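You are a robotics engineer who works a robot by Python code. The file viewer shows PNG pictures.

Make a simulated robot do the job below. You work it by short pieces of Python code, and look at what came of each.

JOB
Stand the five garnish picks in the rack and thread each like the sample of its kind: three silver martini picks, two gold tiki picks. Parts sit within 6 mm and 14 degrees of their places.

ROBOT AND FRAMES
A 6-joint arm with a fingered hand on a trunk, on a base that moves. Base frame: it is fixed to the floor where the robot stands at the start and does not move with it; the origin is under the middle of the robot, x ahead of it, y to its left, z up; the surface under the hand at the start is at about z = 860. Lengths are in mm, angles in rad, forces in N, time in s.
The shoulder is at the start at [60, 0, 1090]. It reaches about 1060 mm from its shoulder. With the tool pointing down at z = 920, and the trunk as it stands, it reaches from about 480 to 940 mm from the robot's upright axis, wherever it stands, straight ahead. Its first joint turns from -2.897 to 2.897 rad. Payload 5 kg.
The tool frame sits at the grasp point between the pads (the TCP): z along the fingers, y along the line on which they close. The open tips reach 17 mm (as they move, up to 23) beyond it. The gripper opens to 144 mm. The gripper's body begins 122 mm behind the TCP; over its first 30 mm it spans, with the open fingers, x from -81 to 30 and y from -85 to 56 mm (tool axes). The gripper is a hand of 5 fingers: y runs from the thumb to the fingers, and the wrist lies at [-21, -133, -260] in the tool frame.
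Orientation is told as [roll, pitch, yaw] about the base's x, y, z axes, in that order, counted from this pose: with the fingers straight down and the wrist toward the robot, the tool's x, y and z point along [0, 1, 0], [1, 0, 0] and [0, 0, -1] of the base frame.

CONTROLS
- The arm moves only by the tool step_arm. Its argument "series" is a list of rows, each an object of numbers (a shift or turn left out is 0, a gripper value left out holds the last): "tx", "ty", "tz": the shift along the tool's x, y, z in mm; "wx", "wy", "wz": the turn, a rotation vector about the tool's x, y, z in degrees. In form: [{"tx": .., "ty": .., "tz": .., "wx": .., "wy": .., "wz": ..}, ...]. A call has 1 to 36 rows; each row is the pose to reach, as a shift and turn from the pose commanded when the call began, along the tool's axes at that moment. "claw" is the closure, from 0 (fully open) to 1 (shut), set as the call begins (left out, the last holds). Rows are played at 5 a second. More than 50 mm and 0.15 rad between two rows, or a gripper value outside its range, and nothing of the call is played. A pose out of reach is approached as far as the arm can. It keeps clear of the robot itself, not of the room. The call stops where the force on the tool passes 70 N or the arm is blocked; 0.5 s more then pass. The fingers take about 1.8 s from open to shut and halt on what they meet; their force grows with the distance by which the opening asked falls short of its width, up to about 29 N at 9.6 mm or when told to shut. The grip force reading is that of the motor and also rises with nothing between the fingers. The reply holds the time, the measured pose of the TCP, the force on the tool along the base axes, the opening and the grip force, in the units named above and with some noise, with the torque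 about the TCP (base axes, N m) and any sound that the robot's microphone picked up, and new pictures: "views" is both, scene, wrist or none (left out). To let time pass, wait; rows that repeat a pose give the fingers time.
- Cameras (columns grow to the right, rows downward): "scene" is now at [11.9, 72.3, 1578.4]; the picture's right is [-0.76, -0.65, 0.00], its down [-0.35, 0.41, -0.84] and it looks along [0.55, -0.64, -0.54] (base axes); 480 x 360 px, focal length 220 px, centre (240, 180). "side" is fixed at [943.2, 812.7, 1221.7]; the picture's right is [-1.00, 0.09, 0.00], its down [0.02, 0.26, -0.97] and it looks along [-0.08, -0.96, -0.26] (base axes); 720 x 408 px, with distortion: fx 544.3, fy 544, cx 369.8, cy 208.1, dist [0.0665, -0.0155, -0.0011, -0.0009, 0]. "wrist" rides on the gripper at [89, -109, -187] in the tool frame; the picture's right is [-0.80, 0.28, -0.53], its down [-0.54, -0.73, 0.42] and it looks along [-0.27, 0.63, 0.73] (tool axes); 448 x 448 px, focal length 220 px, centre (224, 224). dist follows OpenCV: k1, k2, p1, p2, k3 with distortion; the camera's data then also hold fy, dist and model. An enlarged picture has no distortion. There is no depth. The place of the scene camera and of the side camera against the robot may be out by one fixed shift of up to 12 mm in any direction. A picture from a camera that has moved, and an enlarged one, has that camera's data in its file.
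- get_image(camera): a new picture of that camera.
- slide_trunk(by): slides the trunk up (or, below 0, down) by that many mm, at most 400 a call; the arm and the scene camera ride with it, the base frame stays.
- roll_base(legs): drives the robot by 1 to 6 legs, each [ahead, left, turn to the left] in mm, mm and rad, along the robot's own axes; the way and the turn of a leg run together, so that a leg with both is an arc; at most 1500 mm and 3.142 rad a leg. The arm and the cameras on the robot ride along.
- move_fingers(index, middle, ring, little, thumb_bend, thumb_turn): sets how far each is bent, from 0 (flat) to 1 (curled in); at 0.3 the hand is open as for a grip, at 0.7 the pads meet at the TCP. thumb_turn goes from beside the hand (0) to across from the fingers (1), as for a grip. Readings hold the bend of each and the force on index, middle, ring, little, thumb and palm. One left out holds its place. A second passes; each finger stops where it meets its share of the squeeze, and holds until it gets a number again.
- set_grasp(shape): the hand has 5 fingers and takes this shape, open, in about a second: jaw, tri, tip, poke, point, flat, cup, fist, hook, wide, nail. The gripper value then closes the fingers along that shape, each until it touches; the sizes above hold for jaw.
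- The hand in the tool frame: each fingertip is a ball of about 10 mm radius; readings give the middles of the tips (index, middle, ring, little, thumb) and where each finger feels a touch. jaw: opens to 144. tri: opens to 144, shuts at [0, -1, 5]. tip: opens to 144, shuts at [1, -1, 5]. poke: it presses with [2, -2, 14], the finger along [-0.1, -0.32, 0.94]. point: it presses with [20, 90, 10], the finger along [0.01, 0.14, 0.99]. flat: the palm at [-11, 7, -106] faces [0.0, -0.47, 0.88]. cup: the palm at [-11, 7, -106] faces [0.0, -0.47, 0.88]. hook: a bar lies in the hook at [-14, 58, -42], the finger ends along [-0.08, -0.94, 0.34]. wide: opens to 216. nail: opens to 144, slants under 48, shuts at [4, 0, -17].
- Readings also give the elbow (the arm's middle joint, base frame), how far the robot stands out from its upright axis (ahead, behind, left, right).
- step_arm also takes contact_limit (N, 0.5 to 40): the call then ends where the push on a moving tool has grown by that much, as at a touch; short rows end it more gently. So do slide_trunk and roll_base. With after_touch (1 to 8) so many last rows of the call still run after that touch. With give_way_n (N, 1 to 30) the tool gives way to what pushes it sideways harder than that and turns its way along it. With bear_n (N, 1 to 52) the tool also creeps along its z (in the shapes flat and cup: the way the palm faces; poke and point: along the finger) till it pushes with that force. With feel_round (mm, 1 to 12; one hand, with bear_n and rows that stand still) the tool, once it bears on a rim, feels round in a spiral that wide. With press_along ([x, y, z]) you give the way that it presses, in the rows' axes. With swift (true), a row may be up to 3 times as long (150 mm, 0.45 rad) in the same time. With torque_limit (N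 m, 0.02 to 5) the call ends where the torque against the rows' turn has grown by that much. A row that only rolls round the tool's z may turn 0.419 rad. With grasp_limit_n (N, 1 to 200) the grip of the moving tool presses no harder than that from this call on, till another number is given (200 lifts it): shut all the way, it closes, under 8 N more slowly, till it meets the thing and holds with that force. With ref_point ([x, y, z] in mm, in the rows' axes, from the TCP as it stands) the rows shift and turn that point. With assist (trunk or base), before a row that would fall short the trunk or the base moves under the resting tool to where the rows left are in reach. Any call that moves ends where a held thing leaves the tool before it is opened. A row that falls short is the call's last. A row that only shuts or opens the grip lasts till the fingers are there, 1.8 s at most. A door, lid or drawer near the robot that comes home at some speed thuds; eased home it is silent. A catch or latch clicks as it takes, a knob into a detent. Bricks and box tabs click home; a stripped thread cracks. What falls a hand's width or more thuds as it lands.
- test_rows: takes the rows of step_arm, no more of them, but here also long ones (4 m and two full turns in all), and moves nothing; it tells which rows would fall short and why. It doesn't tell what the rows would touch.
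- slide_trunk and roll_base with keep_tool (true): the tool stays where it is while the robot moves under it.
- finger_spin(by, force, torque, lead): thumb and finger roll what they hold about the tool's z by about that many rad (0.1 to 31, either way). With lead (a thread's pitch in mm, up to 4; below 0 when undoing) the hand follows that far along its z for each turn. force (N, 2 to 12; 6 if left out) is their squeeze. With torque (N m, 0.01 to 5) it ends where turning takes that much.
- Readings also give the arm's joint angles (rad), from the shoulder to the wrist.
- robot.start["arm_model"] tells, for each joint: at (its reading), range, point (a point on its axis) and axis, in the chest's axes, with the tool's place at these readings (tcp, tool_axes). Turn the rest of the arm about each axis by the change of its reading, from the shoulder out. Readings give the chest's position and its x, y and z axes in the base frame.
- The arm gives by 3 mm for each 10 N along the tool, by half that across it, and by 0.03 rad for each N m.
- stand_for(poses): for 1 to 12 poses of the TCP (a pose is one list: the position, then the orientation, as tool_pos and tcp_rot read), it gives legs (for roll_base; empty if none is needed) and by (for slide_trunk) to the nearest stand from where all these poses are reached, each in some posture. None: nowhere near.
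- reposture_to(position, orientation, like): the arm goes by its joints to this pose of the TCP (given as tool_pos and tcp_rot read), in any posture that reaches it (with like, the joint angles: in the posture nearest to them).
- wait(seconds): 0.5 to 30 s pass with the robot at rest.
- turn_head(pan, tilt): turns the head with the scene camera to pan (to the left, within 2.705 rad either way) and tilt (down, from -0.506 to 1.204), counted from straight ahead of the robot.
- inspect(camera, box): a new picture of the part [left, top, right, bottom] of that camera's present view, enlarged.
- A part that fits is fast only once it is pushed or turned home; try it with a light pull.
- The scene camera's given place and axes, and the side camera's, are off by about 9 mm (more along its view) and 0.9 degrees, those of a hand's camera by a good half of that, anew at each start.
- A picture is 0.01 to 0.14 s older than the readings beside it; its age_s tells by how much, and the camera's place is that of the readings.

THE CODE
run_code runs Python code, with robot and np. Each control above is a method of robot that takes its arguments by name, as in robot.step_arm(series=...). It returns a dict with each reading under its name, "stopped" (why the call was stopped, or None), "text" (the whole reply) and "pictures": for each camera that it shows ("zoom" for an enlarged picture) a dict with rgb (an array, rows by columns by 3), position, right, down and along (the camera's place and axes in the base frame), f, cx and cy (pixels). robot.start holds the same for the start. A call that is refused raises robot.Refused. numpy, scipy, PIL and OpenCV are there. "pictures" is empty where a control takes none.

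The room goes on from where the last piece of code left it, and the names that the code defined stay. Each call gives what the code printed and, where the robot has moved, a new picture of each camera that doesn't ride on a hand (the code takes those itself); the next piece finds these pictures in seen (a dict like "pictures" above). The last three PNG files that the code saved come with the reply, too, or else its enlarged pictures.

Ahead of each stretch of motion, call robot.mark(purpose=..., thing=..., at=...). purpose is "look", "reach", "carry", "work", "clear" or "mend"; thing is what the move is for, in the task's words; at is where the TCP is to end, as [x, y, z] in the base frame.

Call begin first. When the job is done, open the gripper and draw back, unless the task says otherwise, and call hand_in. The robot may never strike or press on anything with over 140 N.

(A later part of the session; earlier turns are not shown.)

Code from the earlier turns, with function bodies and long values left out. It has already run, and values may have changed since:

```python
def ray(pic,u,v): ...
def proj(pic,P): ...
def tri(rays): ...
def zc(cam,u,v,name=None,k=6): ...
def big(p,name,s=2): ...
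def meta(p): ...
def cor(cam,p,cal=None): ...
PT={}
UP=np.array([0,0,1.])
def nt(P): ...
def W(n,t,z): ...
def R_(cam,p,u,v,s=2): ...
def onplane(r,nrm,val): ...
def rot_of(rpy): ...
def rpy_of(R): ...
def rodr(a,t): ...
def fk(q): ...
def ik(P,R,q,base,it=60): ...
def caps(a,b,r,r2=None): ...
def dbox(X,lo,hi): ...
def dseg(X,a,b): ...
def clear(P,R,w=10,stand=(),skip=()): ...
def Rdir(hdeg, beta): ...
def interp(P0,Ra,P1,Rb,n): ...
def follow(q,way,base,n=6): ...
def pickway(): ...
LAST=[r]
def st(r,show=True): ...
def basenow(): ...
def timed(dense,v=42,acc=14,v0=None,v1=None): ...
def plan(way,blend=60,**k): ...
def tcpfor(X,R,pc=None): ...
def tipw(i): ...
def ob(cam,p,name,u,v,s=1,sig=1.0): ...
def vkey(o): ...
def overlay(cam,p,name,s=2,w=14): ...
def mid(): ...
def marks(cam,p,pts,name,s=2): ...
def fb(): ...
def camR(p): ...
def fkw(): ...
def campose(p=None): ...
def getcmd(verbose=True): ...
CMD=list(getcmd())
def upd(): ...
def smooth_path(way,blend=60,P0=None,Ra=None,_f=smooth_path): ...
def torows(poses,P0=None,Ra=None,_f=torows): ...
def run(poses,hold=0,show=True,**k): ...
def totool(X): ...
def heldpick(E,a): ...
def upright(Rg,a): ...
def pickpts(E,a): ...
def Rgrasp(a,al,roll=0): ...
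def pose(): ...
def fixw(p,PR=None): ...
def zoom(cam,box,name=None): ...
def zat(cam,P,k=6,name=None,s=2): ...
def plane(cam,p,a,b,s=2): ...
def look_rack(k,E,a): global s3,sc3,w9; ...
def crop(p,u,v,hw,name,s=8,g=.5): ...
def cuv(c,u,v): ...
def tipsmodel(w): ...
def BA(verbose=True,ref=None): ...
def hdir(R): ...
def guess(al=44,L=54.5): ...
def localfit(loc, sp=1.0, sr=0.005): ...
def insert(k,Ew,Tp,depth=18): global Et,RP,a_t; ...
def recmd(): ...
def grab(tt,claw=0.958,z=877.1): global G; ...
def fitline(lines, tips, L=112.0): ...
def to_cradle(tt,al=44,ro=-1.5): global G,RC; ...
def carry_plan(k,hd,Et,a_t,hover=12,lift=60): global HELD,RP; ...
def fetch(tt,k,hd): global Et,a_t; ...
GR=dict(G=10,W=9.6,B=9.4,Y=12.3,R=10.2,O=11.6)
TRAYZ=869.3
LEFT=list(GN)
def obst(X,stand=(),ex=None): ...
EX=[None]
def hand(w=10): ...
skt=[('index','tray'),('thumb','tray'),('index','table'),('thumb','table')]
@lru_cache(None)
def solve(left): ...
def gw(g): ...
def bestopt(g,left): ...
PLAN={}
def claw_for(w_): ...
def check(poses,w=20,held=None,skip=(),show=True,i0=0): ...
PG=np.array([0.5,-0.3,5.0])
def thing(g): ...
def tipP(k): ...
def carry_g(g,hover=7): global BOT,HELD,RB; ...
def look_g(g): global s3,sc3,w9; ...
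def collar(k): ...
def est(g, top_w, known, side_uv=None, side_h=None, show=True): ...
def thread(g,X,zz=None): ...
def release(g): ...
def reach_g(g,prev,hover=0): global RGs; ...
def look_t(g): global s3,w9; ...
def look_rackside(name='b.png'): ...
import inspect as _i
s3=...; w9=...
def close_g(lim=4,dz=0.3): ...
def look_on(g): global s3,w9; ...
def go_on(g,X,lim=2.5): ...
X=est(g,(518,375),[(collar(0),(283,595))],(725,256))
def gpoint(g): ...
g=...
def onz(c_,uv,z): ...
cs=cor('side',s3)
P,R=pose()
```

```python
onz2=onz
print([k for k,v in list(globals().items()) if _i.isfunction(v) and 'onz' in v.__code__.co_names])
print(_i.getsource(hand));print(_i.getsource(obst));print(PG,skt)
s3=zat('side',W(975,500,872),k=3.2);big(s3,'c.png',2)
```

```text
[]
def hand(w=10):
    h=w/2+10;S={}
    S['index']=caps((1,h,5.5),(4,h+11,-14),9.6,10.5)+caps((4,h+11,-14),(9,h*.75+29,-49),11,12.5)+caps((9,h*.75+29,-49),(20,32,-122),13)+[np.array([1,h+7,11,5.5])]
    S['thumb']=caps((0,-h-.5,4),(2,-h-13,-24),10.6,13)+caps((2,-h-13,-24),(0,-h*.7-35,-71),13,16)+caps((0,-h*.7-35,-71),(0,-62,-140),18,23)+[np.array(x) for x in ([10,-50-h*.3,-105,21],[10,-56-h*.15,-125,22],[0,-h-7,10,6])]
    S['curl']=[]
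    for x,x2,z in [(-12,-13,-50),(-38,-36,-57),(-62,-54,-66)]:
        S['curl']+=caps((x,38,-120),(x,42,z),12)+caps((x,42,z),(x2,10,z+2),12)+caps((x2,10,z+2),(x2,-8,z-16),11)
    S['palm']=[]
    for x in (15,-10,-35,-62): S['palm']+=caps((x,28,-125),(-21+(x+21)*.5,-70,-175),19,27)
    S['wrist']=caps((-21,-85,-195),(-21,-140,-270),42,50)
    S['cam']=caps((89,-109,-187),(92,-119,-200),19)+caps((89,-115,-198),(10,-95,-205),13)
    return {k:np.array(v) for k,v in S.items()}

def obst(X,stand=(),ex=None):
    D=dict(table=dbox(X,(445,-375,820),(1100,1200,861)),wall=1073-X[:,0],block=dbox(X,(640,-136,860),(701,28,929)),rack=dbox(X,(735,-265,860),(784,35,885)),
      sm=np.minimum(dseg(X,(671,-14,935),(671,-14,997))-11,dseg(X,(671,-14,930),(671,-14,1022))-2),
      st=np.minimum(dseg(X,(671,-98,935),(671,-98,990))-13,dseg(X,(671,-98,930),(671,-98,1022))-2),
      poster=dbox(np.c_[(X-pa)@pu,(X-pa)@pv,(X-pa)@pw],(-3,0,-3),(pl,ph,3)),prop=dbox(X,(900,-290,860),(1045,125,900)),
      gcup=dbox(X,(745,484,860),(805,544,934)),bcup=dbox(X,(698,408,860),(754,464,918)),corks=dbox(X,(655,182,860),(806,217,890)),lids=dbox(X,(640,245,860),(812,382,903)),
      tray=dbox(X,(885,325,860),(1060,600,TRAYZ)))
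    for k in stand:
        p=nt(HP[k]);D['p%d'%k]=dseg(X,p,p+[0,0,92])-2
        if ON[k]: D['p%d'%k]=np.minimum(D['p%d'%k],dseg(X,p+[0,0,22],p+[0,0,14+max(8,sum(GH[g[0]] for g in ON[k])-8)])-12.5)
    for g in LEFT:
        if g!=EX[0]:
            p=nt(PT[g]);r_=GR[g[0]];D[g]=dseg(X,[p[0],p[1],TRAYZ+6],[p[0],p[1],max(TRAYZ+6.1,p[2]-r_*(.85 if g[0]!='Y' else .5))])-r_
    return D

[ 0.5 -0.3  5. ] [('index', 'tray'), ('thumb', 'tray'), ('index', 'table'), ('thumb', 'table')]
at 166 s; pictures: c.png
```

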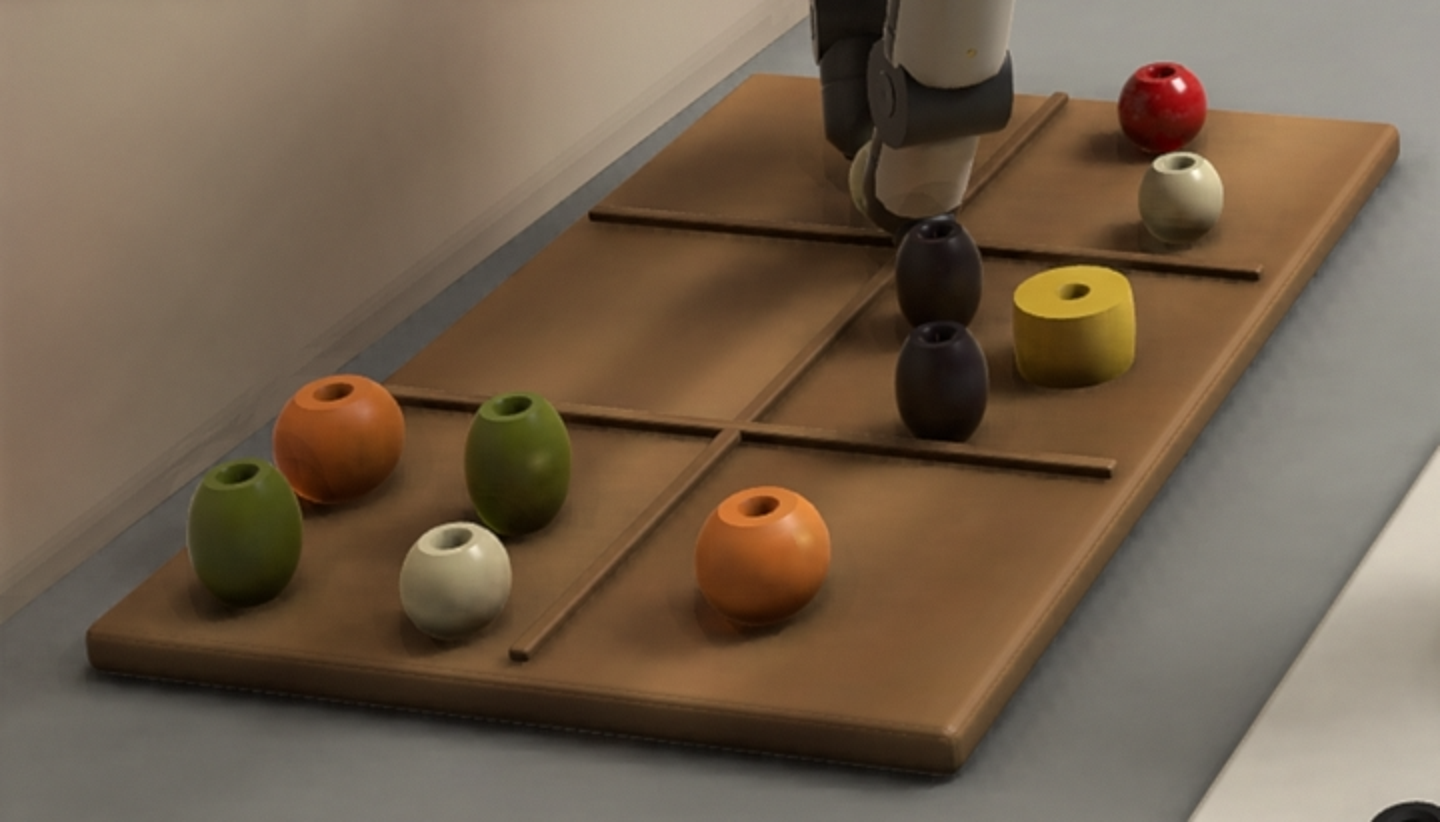

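```python
cs=cor('side',s3);zr=TRAYZ+2.2
RIB=[[nt(onz(cs,u_,zr)) for u_ in e_] for e_ in [((592,209),(1259,269)),((385,387),(1113,463)),((1061,95),(519,651))]]
print(np.round(RIB,1))
def ribclear(g,hd,be):
    R=Rdir(hd,be);out=[]
    for sg in (1,-1):
        pts=np.array([nt(gpoint(g)+R@np.array([x,sg*y,6.])) for x in np.linspace(-8,5,7) for y in np.linspace(GR[g[0]]+8,GR[g[0]]+19,6)])*[1,1,0]
        out.append(round(min((dseg(pts,a_*[1,1,0],b_*[1,1,0])-1.8).min() for a_,b_ in RIB),1))
    return out
def opt(g,left,be=None,hds=range(0,100,6)):
    L0=LEFT[:];e0=EX[0];LEFT[:]=left;EX[0]=g;be=be or PLAN[g]['be'];s_=''
    for hd in hds:
        R=Rdir(hd,be);P=gpoint(g)-R@PG
        c=min(clear(P+UP*z,R,gw(g),(),skt)[0] for z in (0,8,16,30))
        q,e,sv,_=ik(P,R,np.array(LAST[0]['joint angles']),basenow())
        s_+=' %d:%s/%.0f%s'%(hd,'%.0f,%.0f'%tuple(ribclear(g,hd,be)),c[0],'!' if e>1 or sv<25 else '')
    LEFT[:]=L0;EX[0]=e0;print(g,PLAN[g]['hd'],be,s_)
ORD=['W2','B1','G1','O1','W3','B3','G2','W1','Y2','B2','R2','O2']
for i,g_ in enumerate(ORD): opt(g_,ORD[i:])
```

```text
[[[1051.3  421.2  871.5]
  [ 892.3  414.2  871.5]]

 [[1046.2  505.8  871.5]
  [ 888.5  499.3  871.5]]

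 [[ 974.7  337.3  871.5]
  [ 963.8  585.3  871.5]]]
W2 40 10  0:3,1/6 6:5,1/6 12:7,-0/6 18:9,-2/7 24:11,-2/9 30:13,-2/11 36:15,-2/12 42:17,-2/12 48:19,-2/14 54:19,-2/15 60:17,-2/17 66:16,-2/20 72:14,-2/22 78:12,-0/22 84:10,2/22 90:8,2/21 96:5,2/21
B1 40 10  0:8,9/9 6:10,6/21 12:12,3/28 18:14,1/26 24:16,-2/23 30:18,-1/21 36:20,-2/18 42:21,-2/16 48:23,-1/13 54:24,-2/11 60:26,-2/9 66:27,-2/8 72:29,-2/6 78:30,-2/5 84:31,-2/4 90:32,-1/4 96:32,-2/5
G1 52 18  0:40,54/-9! 6:40,52/-10! 12:40,50/-10 18:40,48/-7 24:41,45/-6 30:41,42/-4 36:42,39/-2 42:44,37/1 48:45,35/3 54:47,33/2 60:49,31/-2 66:52,30/-5 72:55,30/-7 78:58,30/-9 84:60,30/-11 90:63,30/-12 96:65,30/-15
O1 26 18  0:1,51/-3! 6:1,51/9 12:1,50/20 18:1,49/17 24:2,48/14 30:2,45/11 36:3,42/7 42:5,40/2 48:8,38/-2 54:11,37/-6 60:14,35/-9 66:17,34/-12 72:20,34/-15 78:22,31/-17 84:24,29/-19 90:26,27/-20 96:28,24/-22
W3 52 10  0:33,-2/10 6:33,-2/8 12:32,-2/6 18:31,-2/4 24:30,-2/4 30:29,-2/4 36:27,-2/5 42:26,-2/7 48:24,-1/8 54:22,-2/10 60:20,-2/13 66:18,-1/15 72:16,0/18 78:15,3/20 84:13,6/23 90:11,9/25 96:8,11/28
B3 58 10  0:23,8/-4 6:22,8/-2 12:22,7/-0 18:21,6/2 24:20,5/2 30:18,3/2 36:17,2/2 42:15,-0/4 48:13,-2/6 54:12,-2/8 60:10,-2/10 66:8,-2/13 72:6,-2/16 78:4,-2/18 84:2,-2/15 90:0,-2/13 96:-2,1/11
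G2 66 10  0:8,17/-5! 6:8,15/-8 12:7,12/-10 18:7,9/-10 24:8,6/-9 30:8,4/-6 36:9,2/-3 42:10,-0/-1 48:12,-1/2 54:14,-2/4 60:16,-2/6 66:18,-2/9 72:21,-2/11 78:23,-2/14 84:26,-2/15 90:29,-2/16 96:31,-2/18
W1 45 10  0:7,12/18! 6:10,10/31 12:11,8/33 18:13,7/34 24:15,5/35 30:17,3/33 36:19,1/30 42:21,-1/28 48:23,-2/25 54:25,-1/22 60:26,-2/20 66:28,-2/17 72:29,-2/15 78:31,-2/13 84:32,-2/11 90:33,-2/9 96:32,-2/8
Y2 22 10  0:11,8/20 6:10,8/17 12:10,8/14 18:10,8/12 24:10,8/9 30:11,9/6 36:12,10/4 42:14,12/1 48:15,13/-2 54:17,15/-4 60:20,18/-7 66:22,20/-9 72:21,23/-12 78:21,26/-12 84:21,30/-10 90:21,32/-8 96:21,34/-6
B2 40 10  0:4,12/47 6:4,14/48 12:4,16/49 18:4,18/51 24:3,20/51 30:0,21/49 36:-2,22/47 42:-1,23/46 48:-1,25/44 54:-2,26/43 60:-2,28/43 66:-2,31/45 72:-2,32/46 78:-2,30/48 84:-2,29/49 90:-1,27/51 96:-1,24/52
R2 40 10  0:26,24/51 6:24,27/51 12:22,29/51 18:20,31/51 24:17,32/51 30:14,33/51 36:11,34/51 42:8,35/51 48:6,37/51 54:5,38/51 60:4,41/51 66:3,43/51 72:2,46/51 78:2,48/51 84:2,49/51 90:2,49/51 96:2,49/51
O2 40 10  0:24,26/40 6:24,28/45 12:22,30/50 18:19,32/52 24:16,34/52 30:14,37/52 36:11,39/52 42:9,41/52 48:7,43/52 54:5,44/52 60:4,46/52 66:3,48/52 72:2,49/52 78:2,50/52 84:2,51/52 90:2,49/52 96:2,47/52
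at 166 s; pictures: none, as the robot has not moved
```

```python
ZPG={'B3':16.4,'G2':16.6,'O1':15.0,'G1':16.0,'B1':15,'B2':15,'O2':14.5}
def gpoint(g): return PT[g]*[1,1,0]+UP*(TRAYZ+ZPG.get(g,13.5 if g[0] in 'WR' else 14.0))
for k_,h_ in dict(W2=86,B1=13,O1=22,W3=82,B3=60,W1=26,Y2=17,B2=20).items(): PLAN[k_]['hd']=h_
pp=[]
for h_,z_ in [(42,3.5),(49,4.5),(57,4.5),(65,4.5),(73,4.5),(80,4),(85,3),(86,1.5),(86,0)]:
    R=Rdir(h_,10);pp.append((gpoint(g)+UP*z_-R@PG,R))
cl,e=check(pp,w=gw(g)+3,skip=skt)
if cl>3 and e<1:
    robot.mark(purpose='mend',thing=thing(g),at=pp[-1][0].tolist())
    r=run(pp,claw=claw_for(gw(g)+3));recmd();RGs=Rdir(86,10);look_t(g)
```

```text
rows 9 ikerr 0.0 sv 52 dj 0.4 clear [(12.7, 'thumb', 'B2', 0), (14.0, 'thumb', 'B2', 1)] held [(99,)]
t 168.5 stop None ntz [985.74 402.38 888.5 ] F [0.0, -0.2, 1.0] w 29.8 gf 0.0 ff [0.1, 0.1, 0.0, 0.0, 0.4, 0.0] tips [0.3, 22.3, 4.7] [0.1, -24.9, 4.1] {'touch': [None, None, None, None, [-8.6, -27.3, 16.1]]}
  cam-tcp [984.64 402.84 888.13] err [-0.37  0.67  0.5 ] [-0.12 -0.08  0.01] mid [984.96 403.14 883.32]
drift [0.06 0.29 0.13] 0.09
at 168 s; pictures: scene, side, a.png, c.png
```

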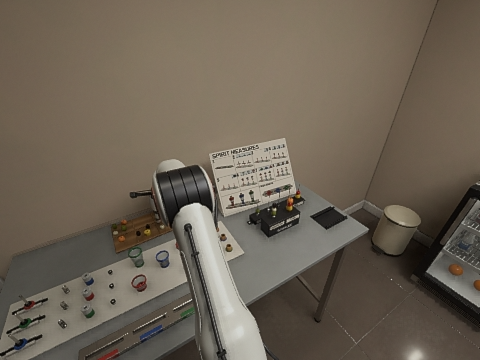

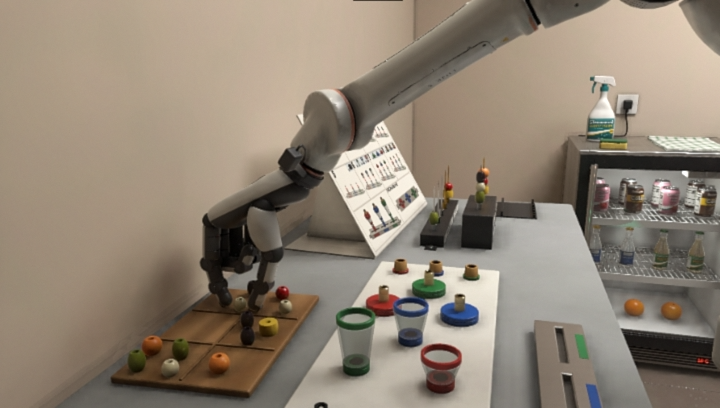

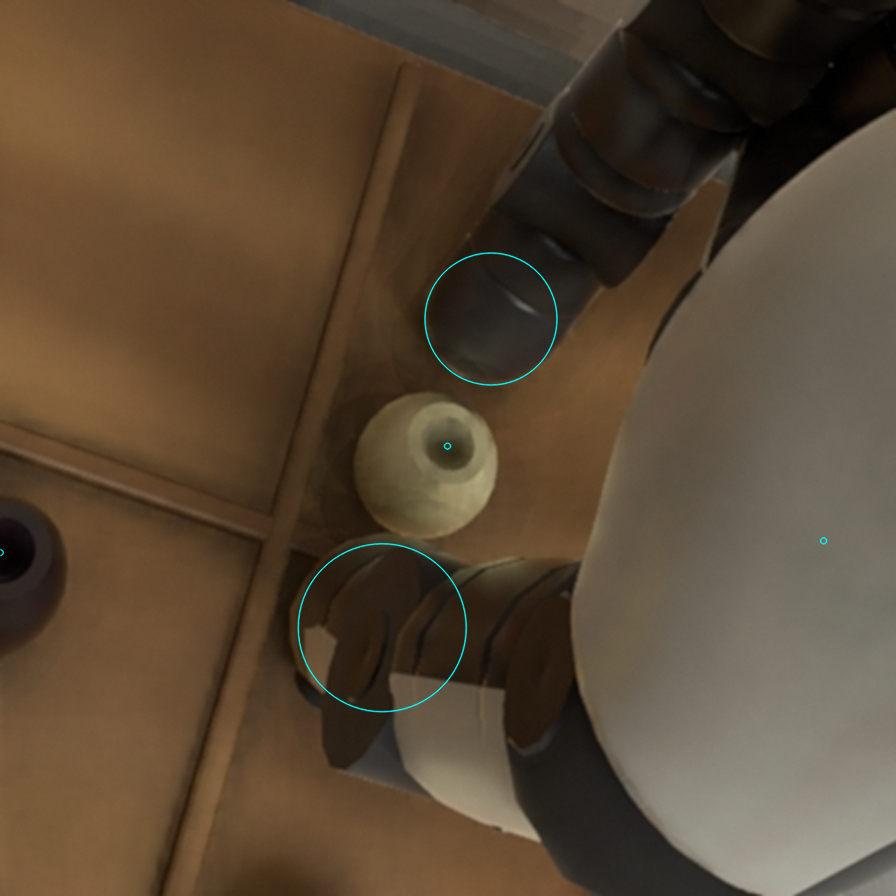

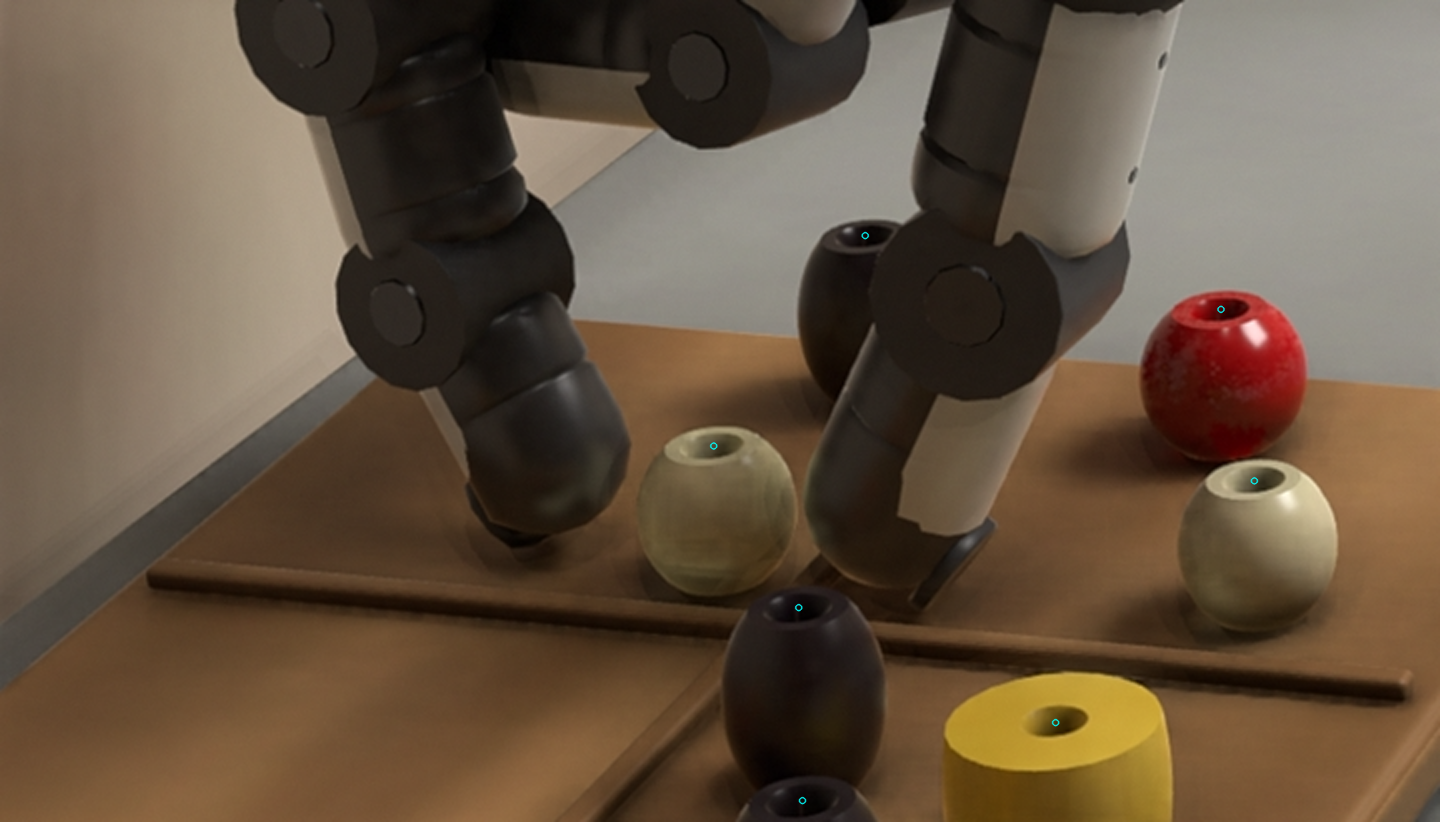

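```python
if close_g(dz=0.5) and carry_g(g): look_g(g)
```

```text
t 170.0 stop None ntz [984.91 402.62 888.7 ] F [0.6, 0.2, 1.6] w 11.0 gf 4.3 ff [3.9, 0.0, 0.0, 0.1, 4.3, 0.0] tips [0.4, 16.2, 6.3] [0.0, -16.8, 4.6] {'touch': [[0.6, 9.5, 6.8], None, None, None, [-1.1, -9.3, 7.0]]}
  cam-tcp [984.69 402.67 888.7 ] err [-0.27  0.72  0.67] [-0.1  -0.06  0.01] mid [985.57 403.07 882.66]
gap 13.0
rows 17 ikerr 0.0 sv 58 dj 0.1 clear [(16.7, 'index', 'p0', 16), (18.8, 'index', 'p0', 15)] held [(4.1, 'p0', 16), (8.5, 'p0', 15)]
t 174.5 stop None ntz [ 757.06    4.2  1003.3 ] F [-0.2, -0.2, 0.2] w 11.7 gf 4.0 ff [3.5, 0.0, 0.0, 0.0, 3.4, 0.1] tips [0.4, 16.2, 6.3] [0.6, -16.4, 4.5] {'touch': [[1.9, 9.2, 7.2], None, None, None, [-1.2, -8.0, 5.7]]}
  cam-tcp [ 758.31    4.38 1002.86] err [0.69 0.13 0.26] [ 0.29  0.17 -0.26] mid [759.18   4.62 997.32]
drift [-0.14 -0.03 -0.29] 0.09
at 174 s; pictures: scene, side, a.png, c.png, b.png
```

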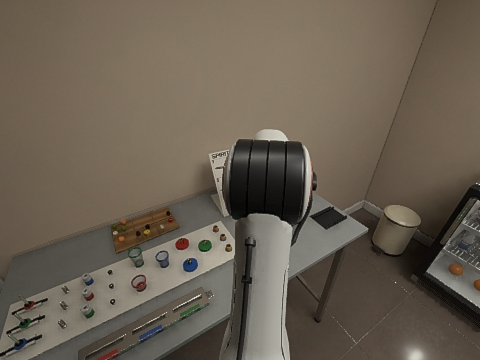

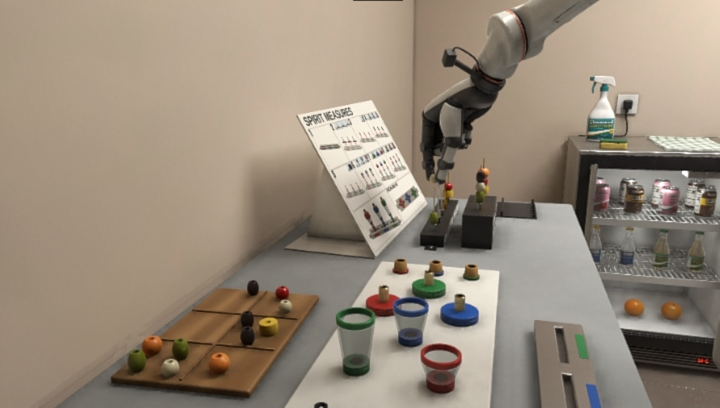

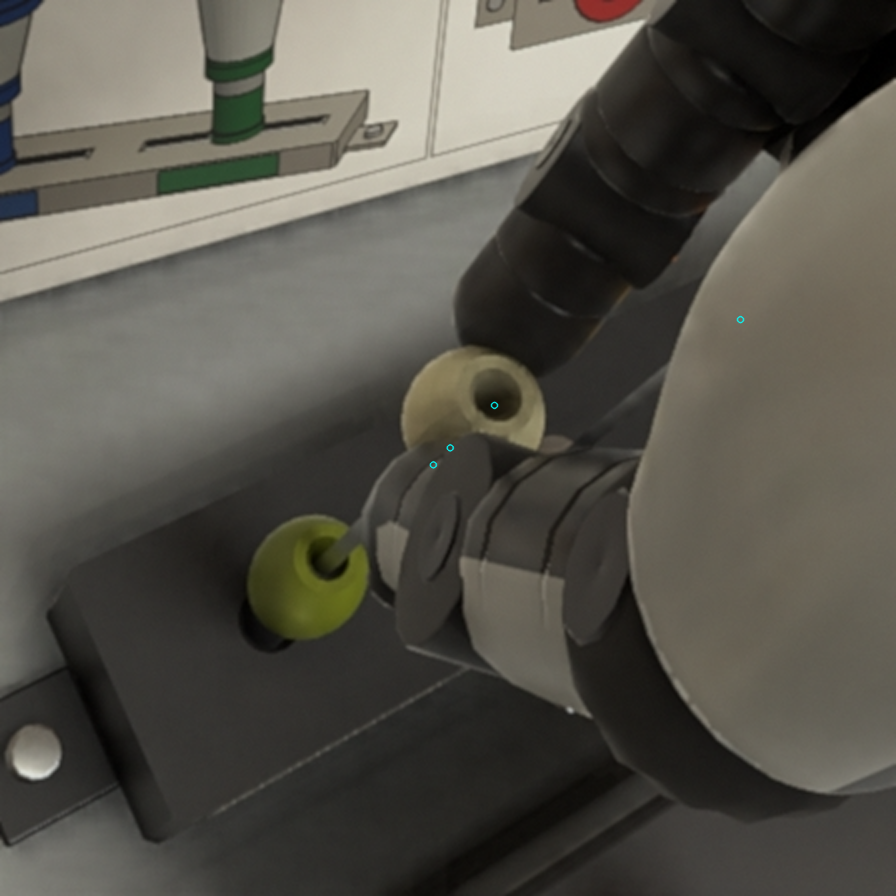

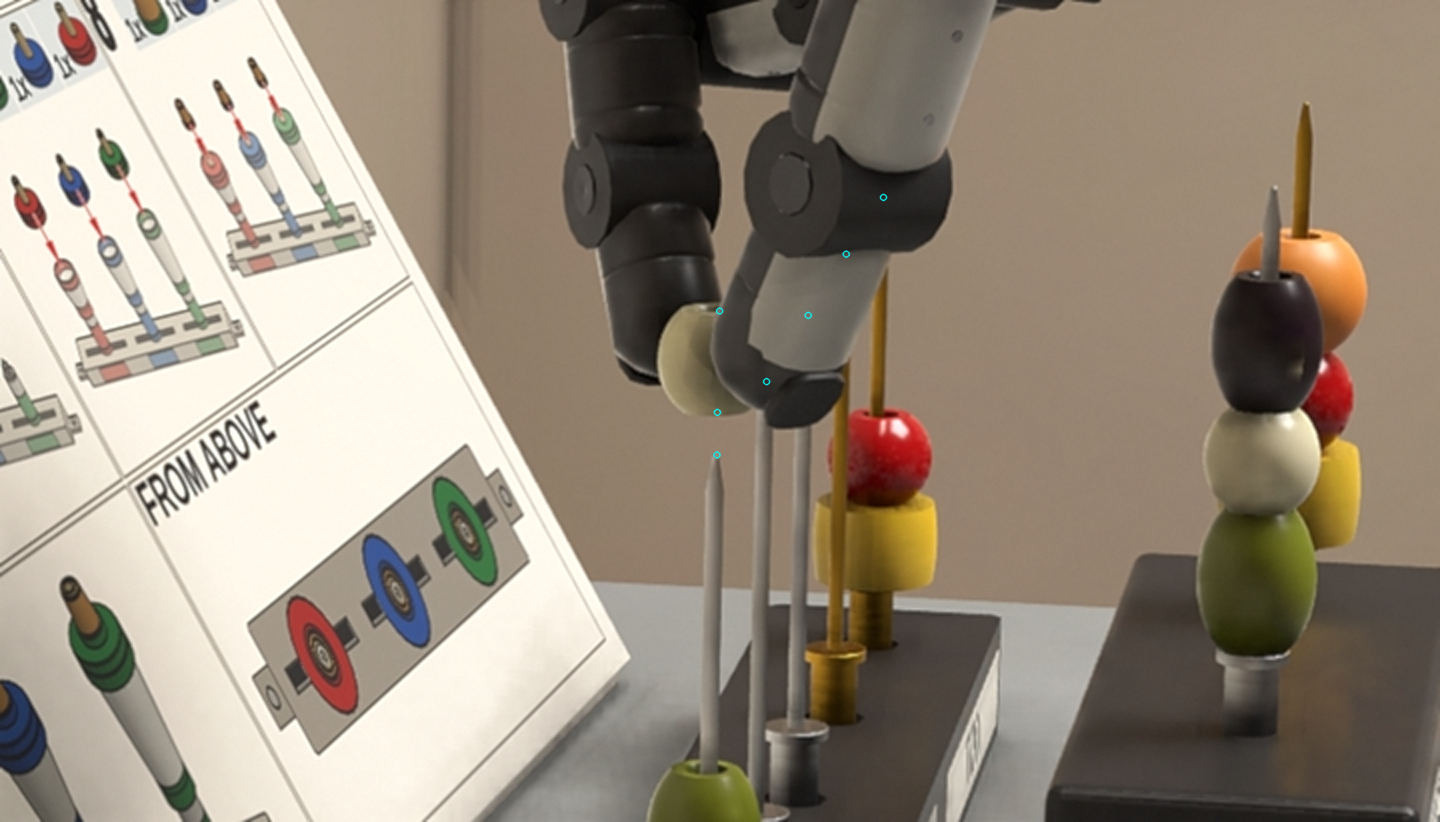

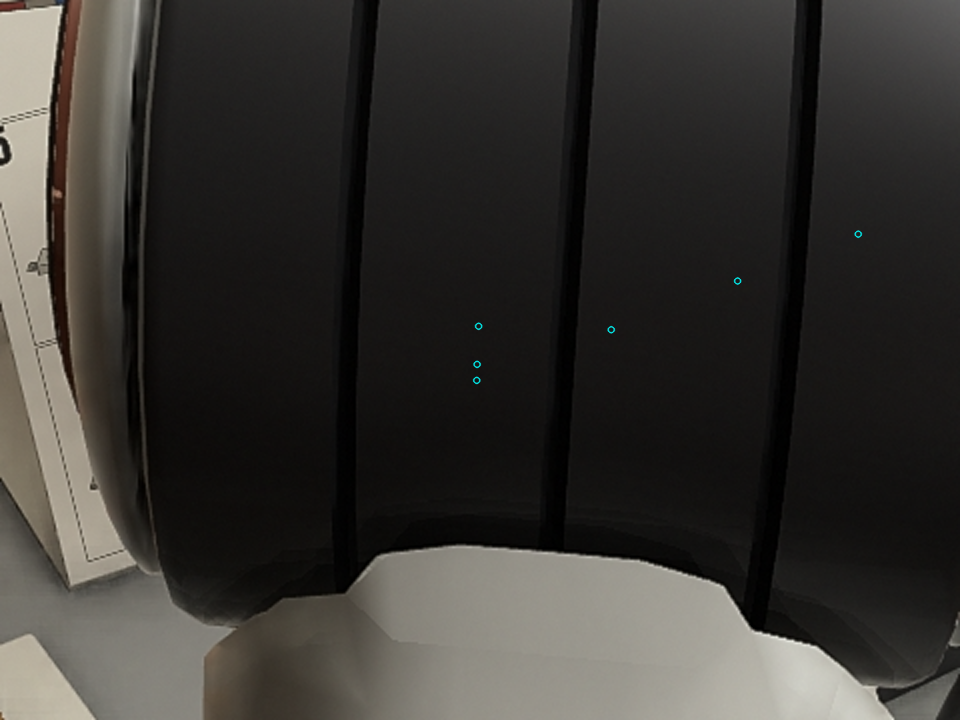

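```python
X=est(g,(496,395),[(collar(0)+UP*24.2,(329,558))],(716,308))
r=go_on(g,X)
```

```text
hand [-0.85  1.15 -0.15] seat [ 0.51  1.1  -0.48] bottom-tip [0.27 0.6  7.63] res [-0.3 -0.1  0.1  0.9  0.6  0.2]
t 177.4 stop None ntz [755.85   4.3  947.  ] F [-0.4, 0.0, 0.0] w 11.7 gf 4.1 ff [3.4, 0.0, 0.0, 0.0, 3.4, 0.0] tips [0.4, 16.2, 6.3] [0.6, -16.4, 4.5] {'touch': [[0.9, 9.0, 7.1], None, None, None, [-0.7, -8.3, 6.5]]}
  cam-tcp [756.24   4.74 948.25] err [-1.13  1.14  0.12] [ 0.29  0.16 -0.24] mid [758.93   3.97 942.85]
at 177 s; pictures: scene, side, c.png, a.png
```

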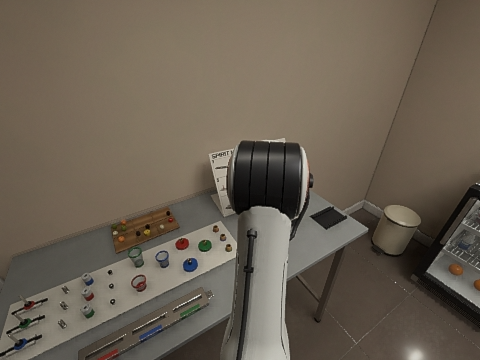

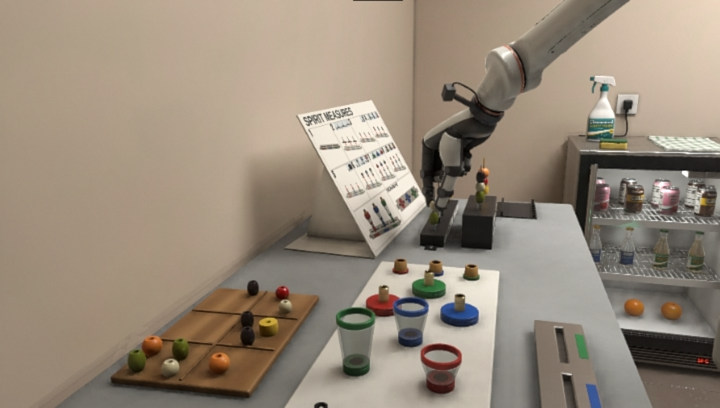

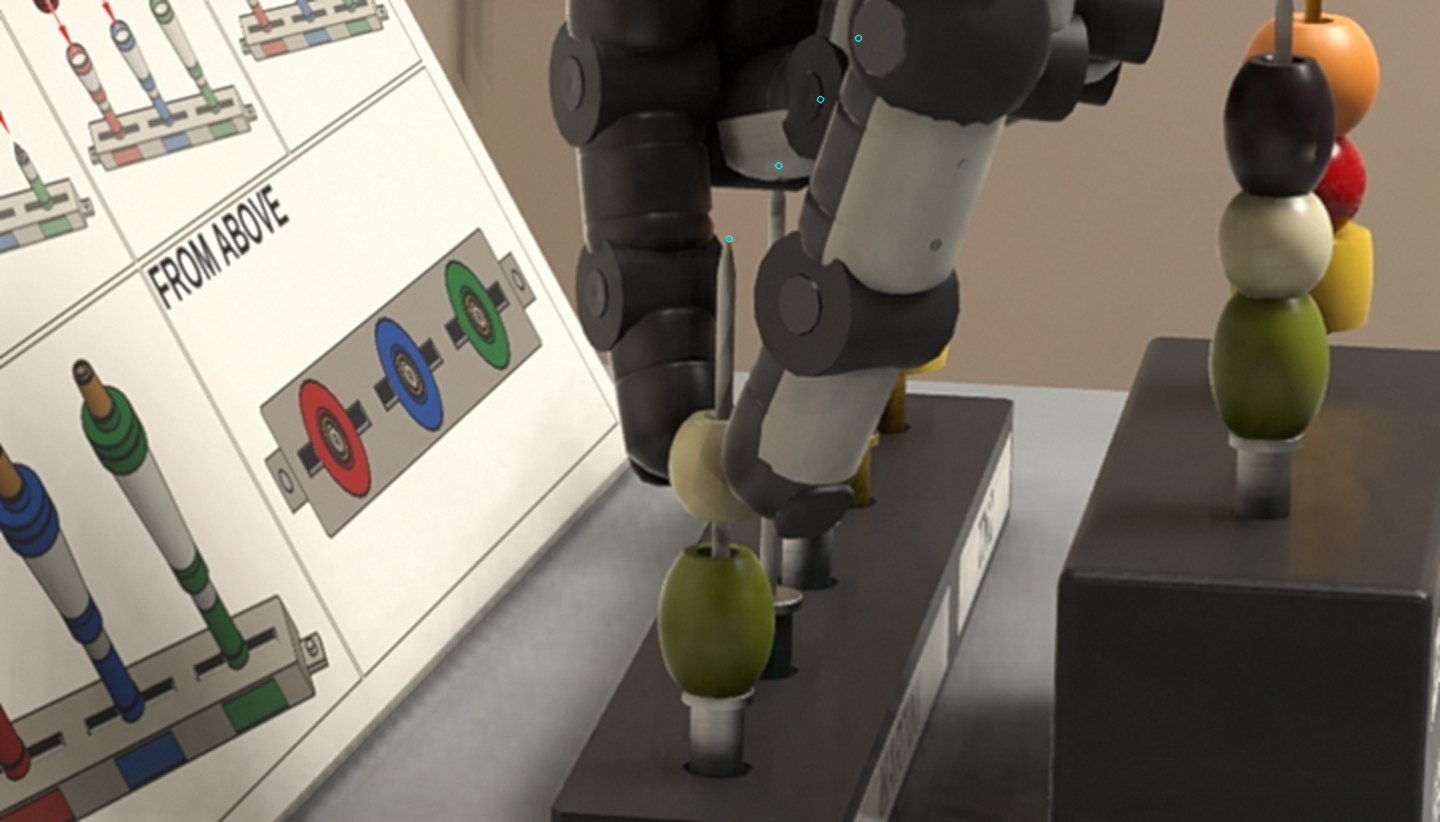

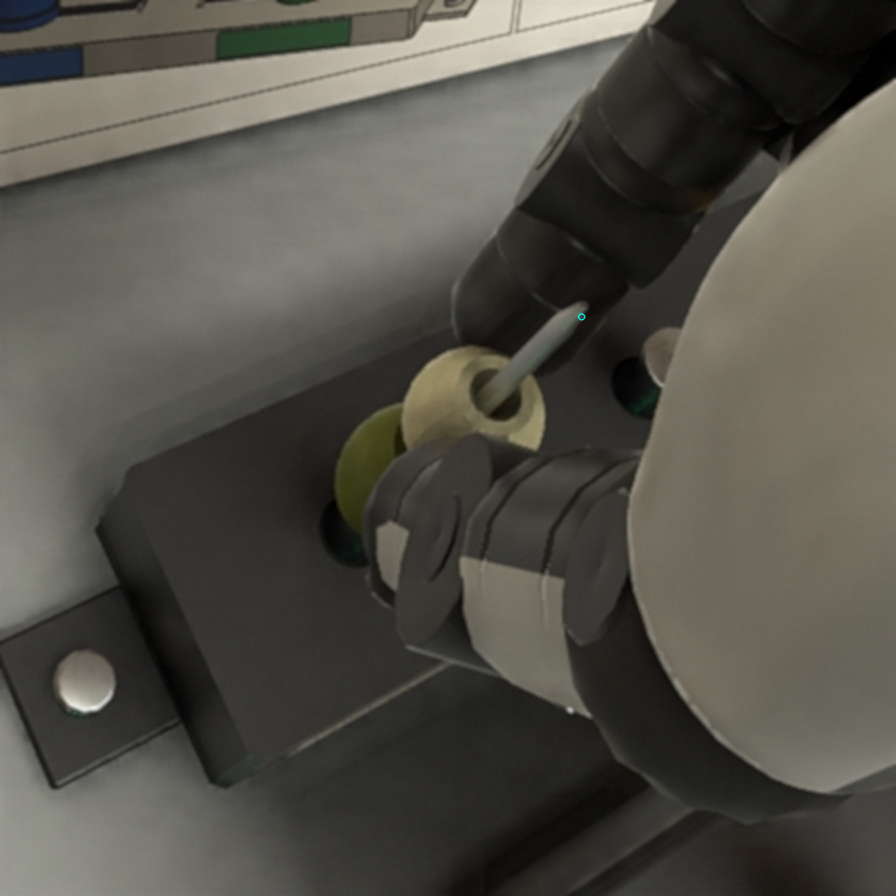

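```python
if release(g):
    prev,g=g,'B1'
    if reach_g(g,prev): look_rackside(); look_t(g)
```

```text
t 178.9 stop None ntz [755.89   4.21 947.3 ] F [0.0, 0.3, -0.2] w 24.9 gf 0.1 ff [0.0, 0.0, 0.0, 0.1, 0.1, 0.1] tips [0.3, 24.5, 6.1] [-0.2, -24.7, 3.6] {}
  cam-tcp [756.28   4.66 948.6 ] err [-1.09  1.06  0.48] [ 0.26  0.15 -0.25] mid [758.8    3.32 943.3 ]
rows 18 ikerr 0.0 sv 45 dj 0.25 clear [(15.6, 'curl', 'p1', 0), (27.9, 'index', 'p1', 1)] held [(99,)]
leaves at z 1029.0 1028.0 19.7
t 183.0 stop None ntz [989.96 350.28 888.7 ] F [-0.6, -0.7, -0.5] w 22.7 gf 0.0 ff [0.0, 0.0, 0.0, 0.1, 0.0, 0.0] tips [1.0, 21.9, 6.2] [-0.8, -24.1, 3.6] {}
  cam-tcp [990.75 348.82 889.33] err [ 1.22 -0.89  0.19] [-0.04  0.2  -0.07] mid [990.52 349.88 884.27]
drift [-0.4  -0.11 -0.12] 0.07
at 183 s; pictures: scene, side, b.png, a.png, c.png
```

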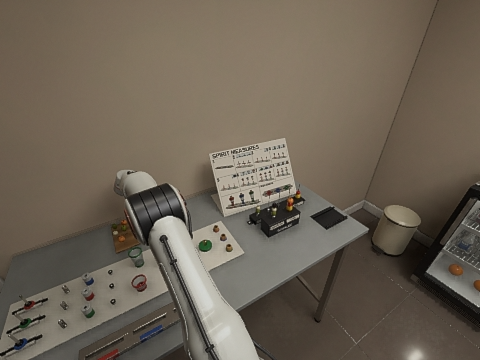

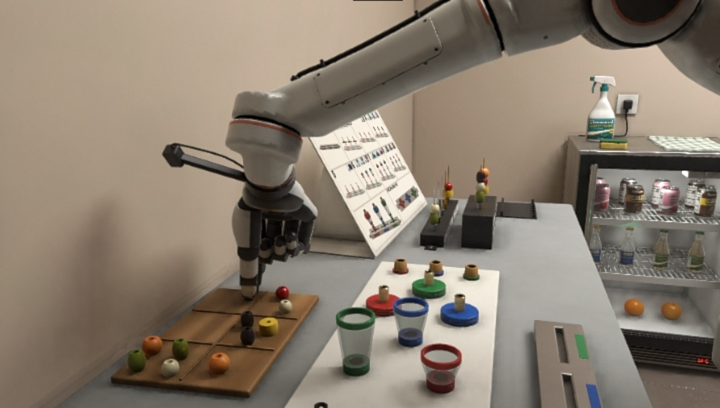

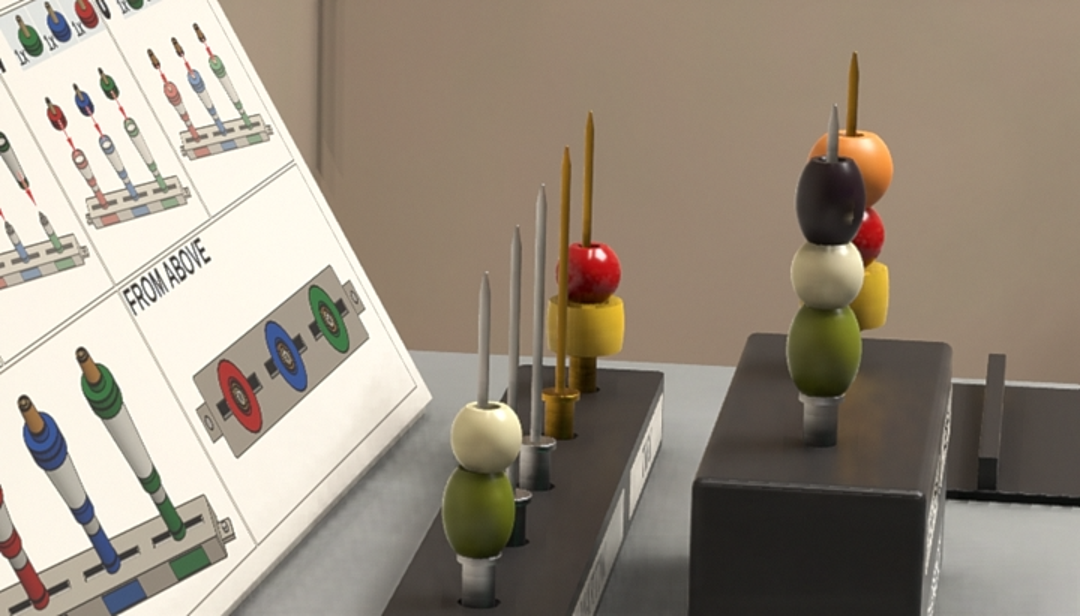

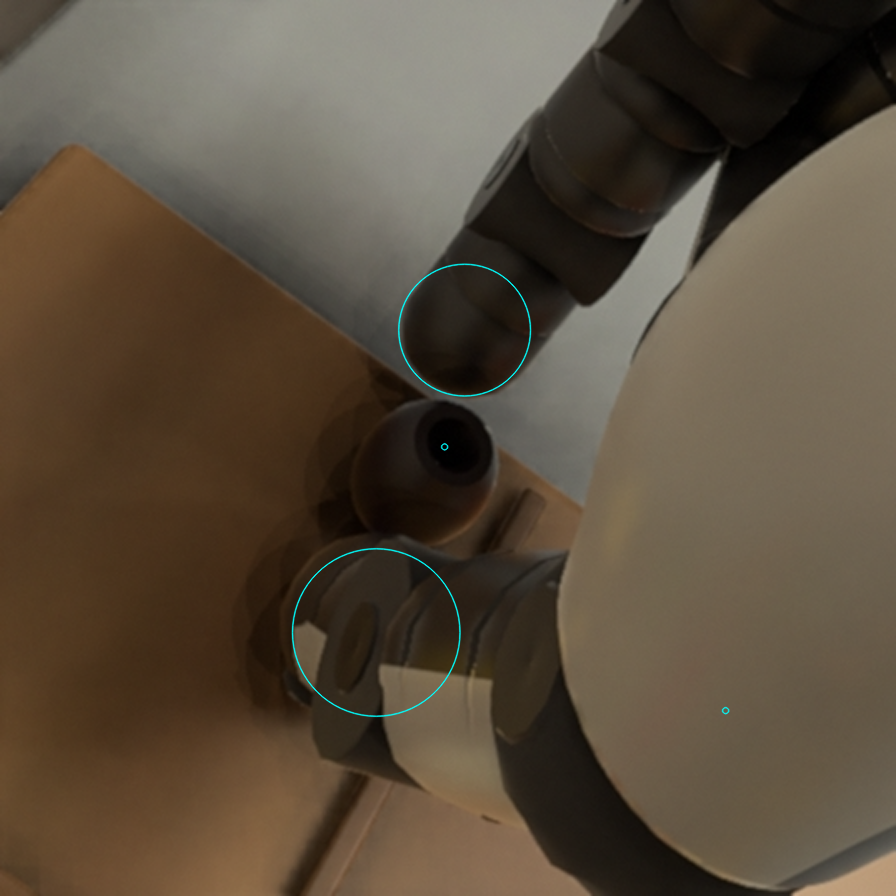

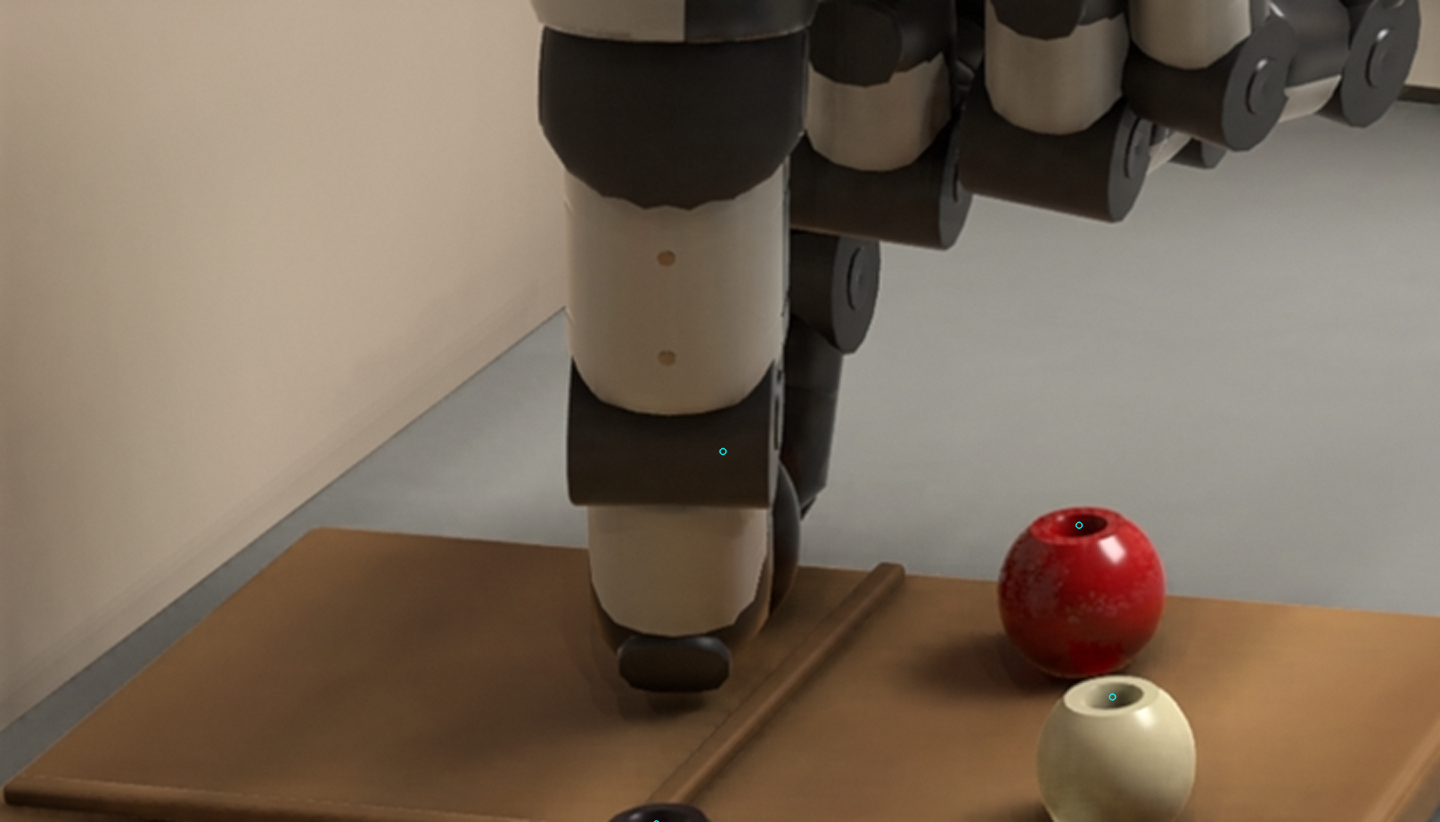

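```python
def close_g(lim=4,dz=0.3,dx=0,dy=0):
    sh=(CMD[1]@np.array([dx,dy,0.]))*[1,1,0];PT[g]=PT[g]+sh
    r=run([(CMD[0]+UP*dz+sh,CMD[1])],claw=1.0,grasp_limit_n=lim);ff=r['finger forces']
    f=np.array(r['fingertips']);gap=np.linalg.norm(f[0]-f[4])-20;print('gap',gap.round(1))
    return min(ff[0],ff[4])>1.2 and 2*GR[g[0]]-7.5<gap<2*GR[g[0]]+1
if close_g(dz=0,dx=-1.0) and carry_g(g): look_g(g)
```

```text
t 184.5 stop None ntz [988.99 349.72 889.7 ] F [0.8, -0.4, 0.0] w 8.2 gf 4.0 ff [5.4, 0.0, 0.0, 0.0, 5.5, 0.1] tips [0.7, 14.8, 6.4] [-0.4, -19.6, 6.1] {'touch': [[-0.1, 7.3, 7.7], None, None, None, [0.8, -10.9, 5.2]]}
  cam-tcp [988.21 350.07 890.61] err [-0.66  0.5   1.39] [-0.05  0.05  0.13] mid [989.75 351.35 883.09]
gap 14.4
rows 16 ikerr 0.0 sv 59 dj 0.24 clear [(17.3, 'thumb', 'p0', 15), (20.3, 'index', 'p0', 14)] held [(4.1, 'p0', 15), (8.5, 'p0', 14)]
t 188.6 stop None ntz [ 758.87    3.57 1002.9 ] F [0.0, 0.0, -0.1] w 9.6 gf 4.2 ff [5.2, 0.0, 0.1, 0.0, 5.3, 0.0] tips [0.7, 14.8, 6.4] [-0.4, -19.6, 6.1] {'touch': [[0.6, 6.9, 7.2], None, None, None, [0.8, -9.7, 6.6]]}
  cam-tcp [ 759.63    3.8  1004.58] err [0.94 0.01 0.8 ] [ 0.12 -0.01  0.09] mid [758.67   5.79 997.65]
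drift [-0.02  0.25 -0.09] 0.06
at 189 s; pictures: scene, side, a.png, c.png, b.png
```

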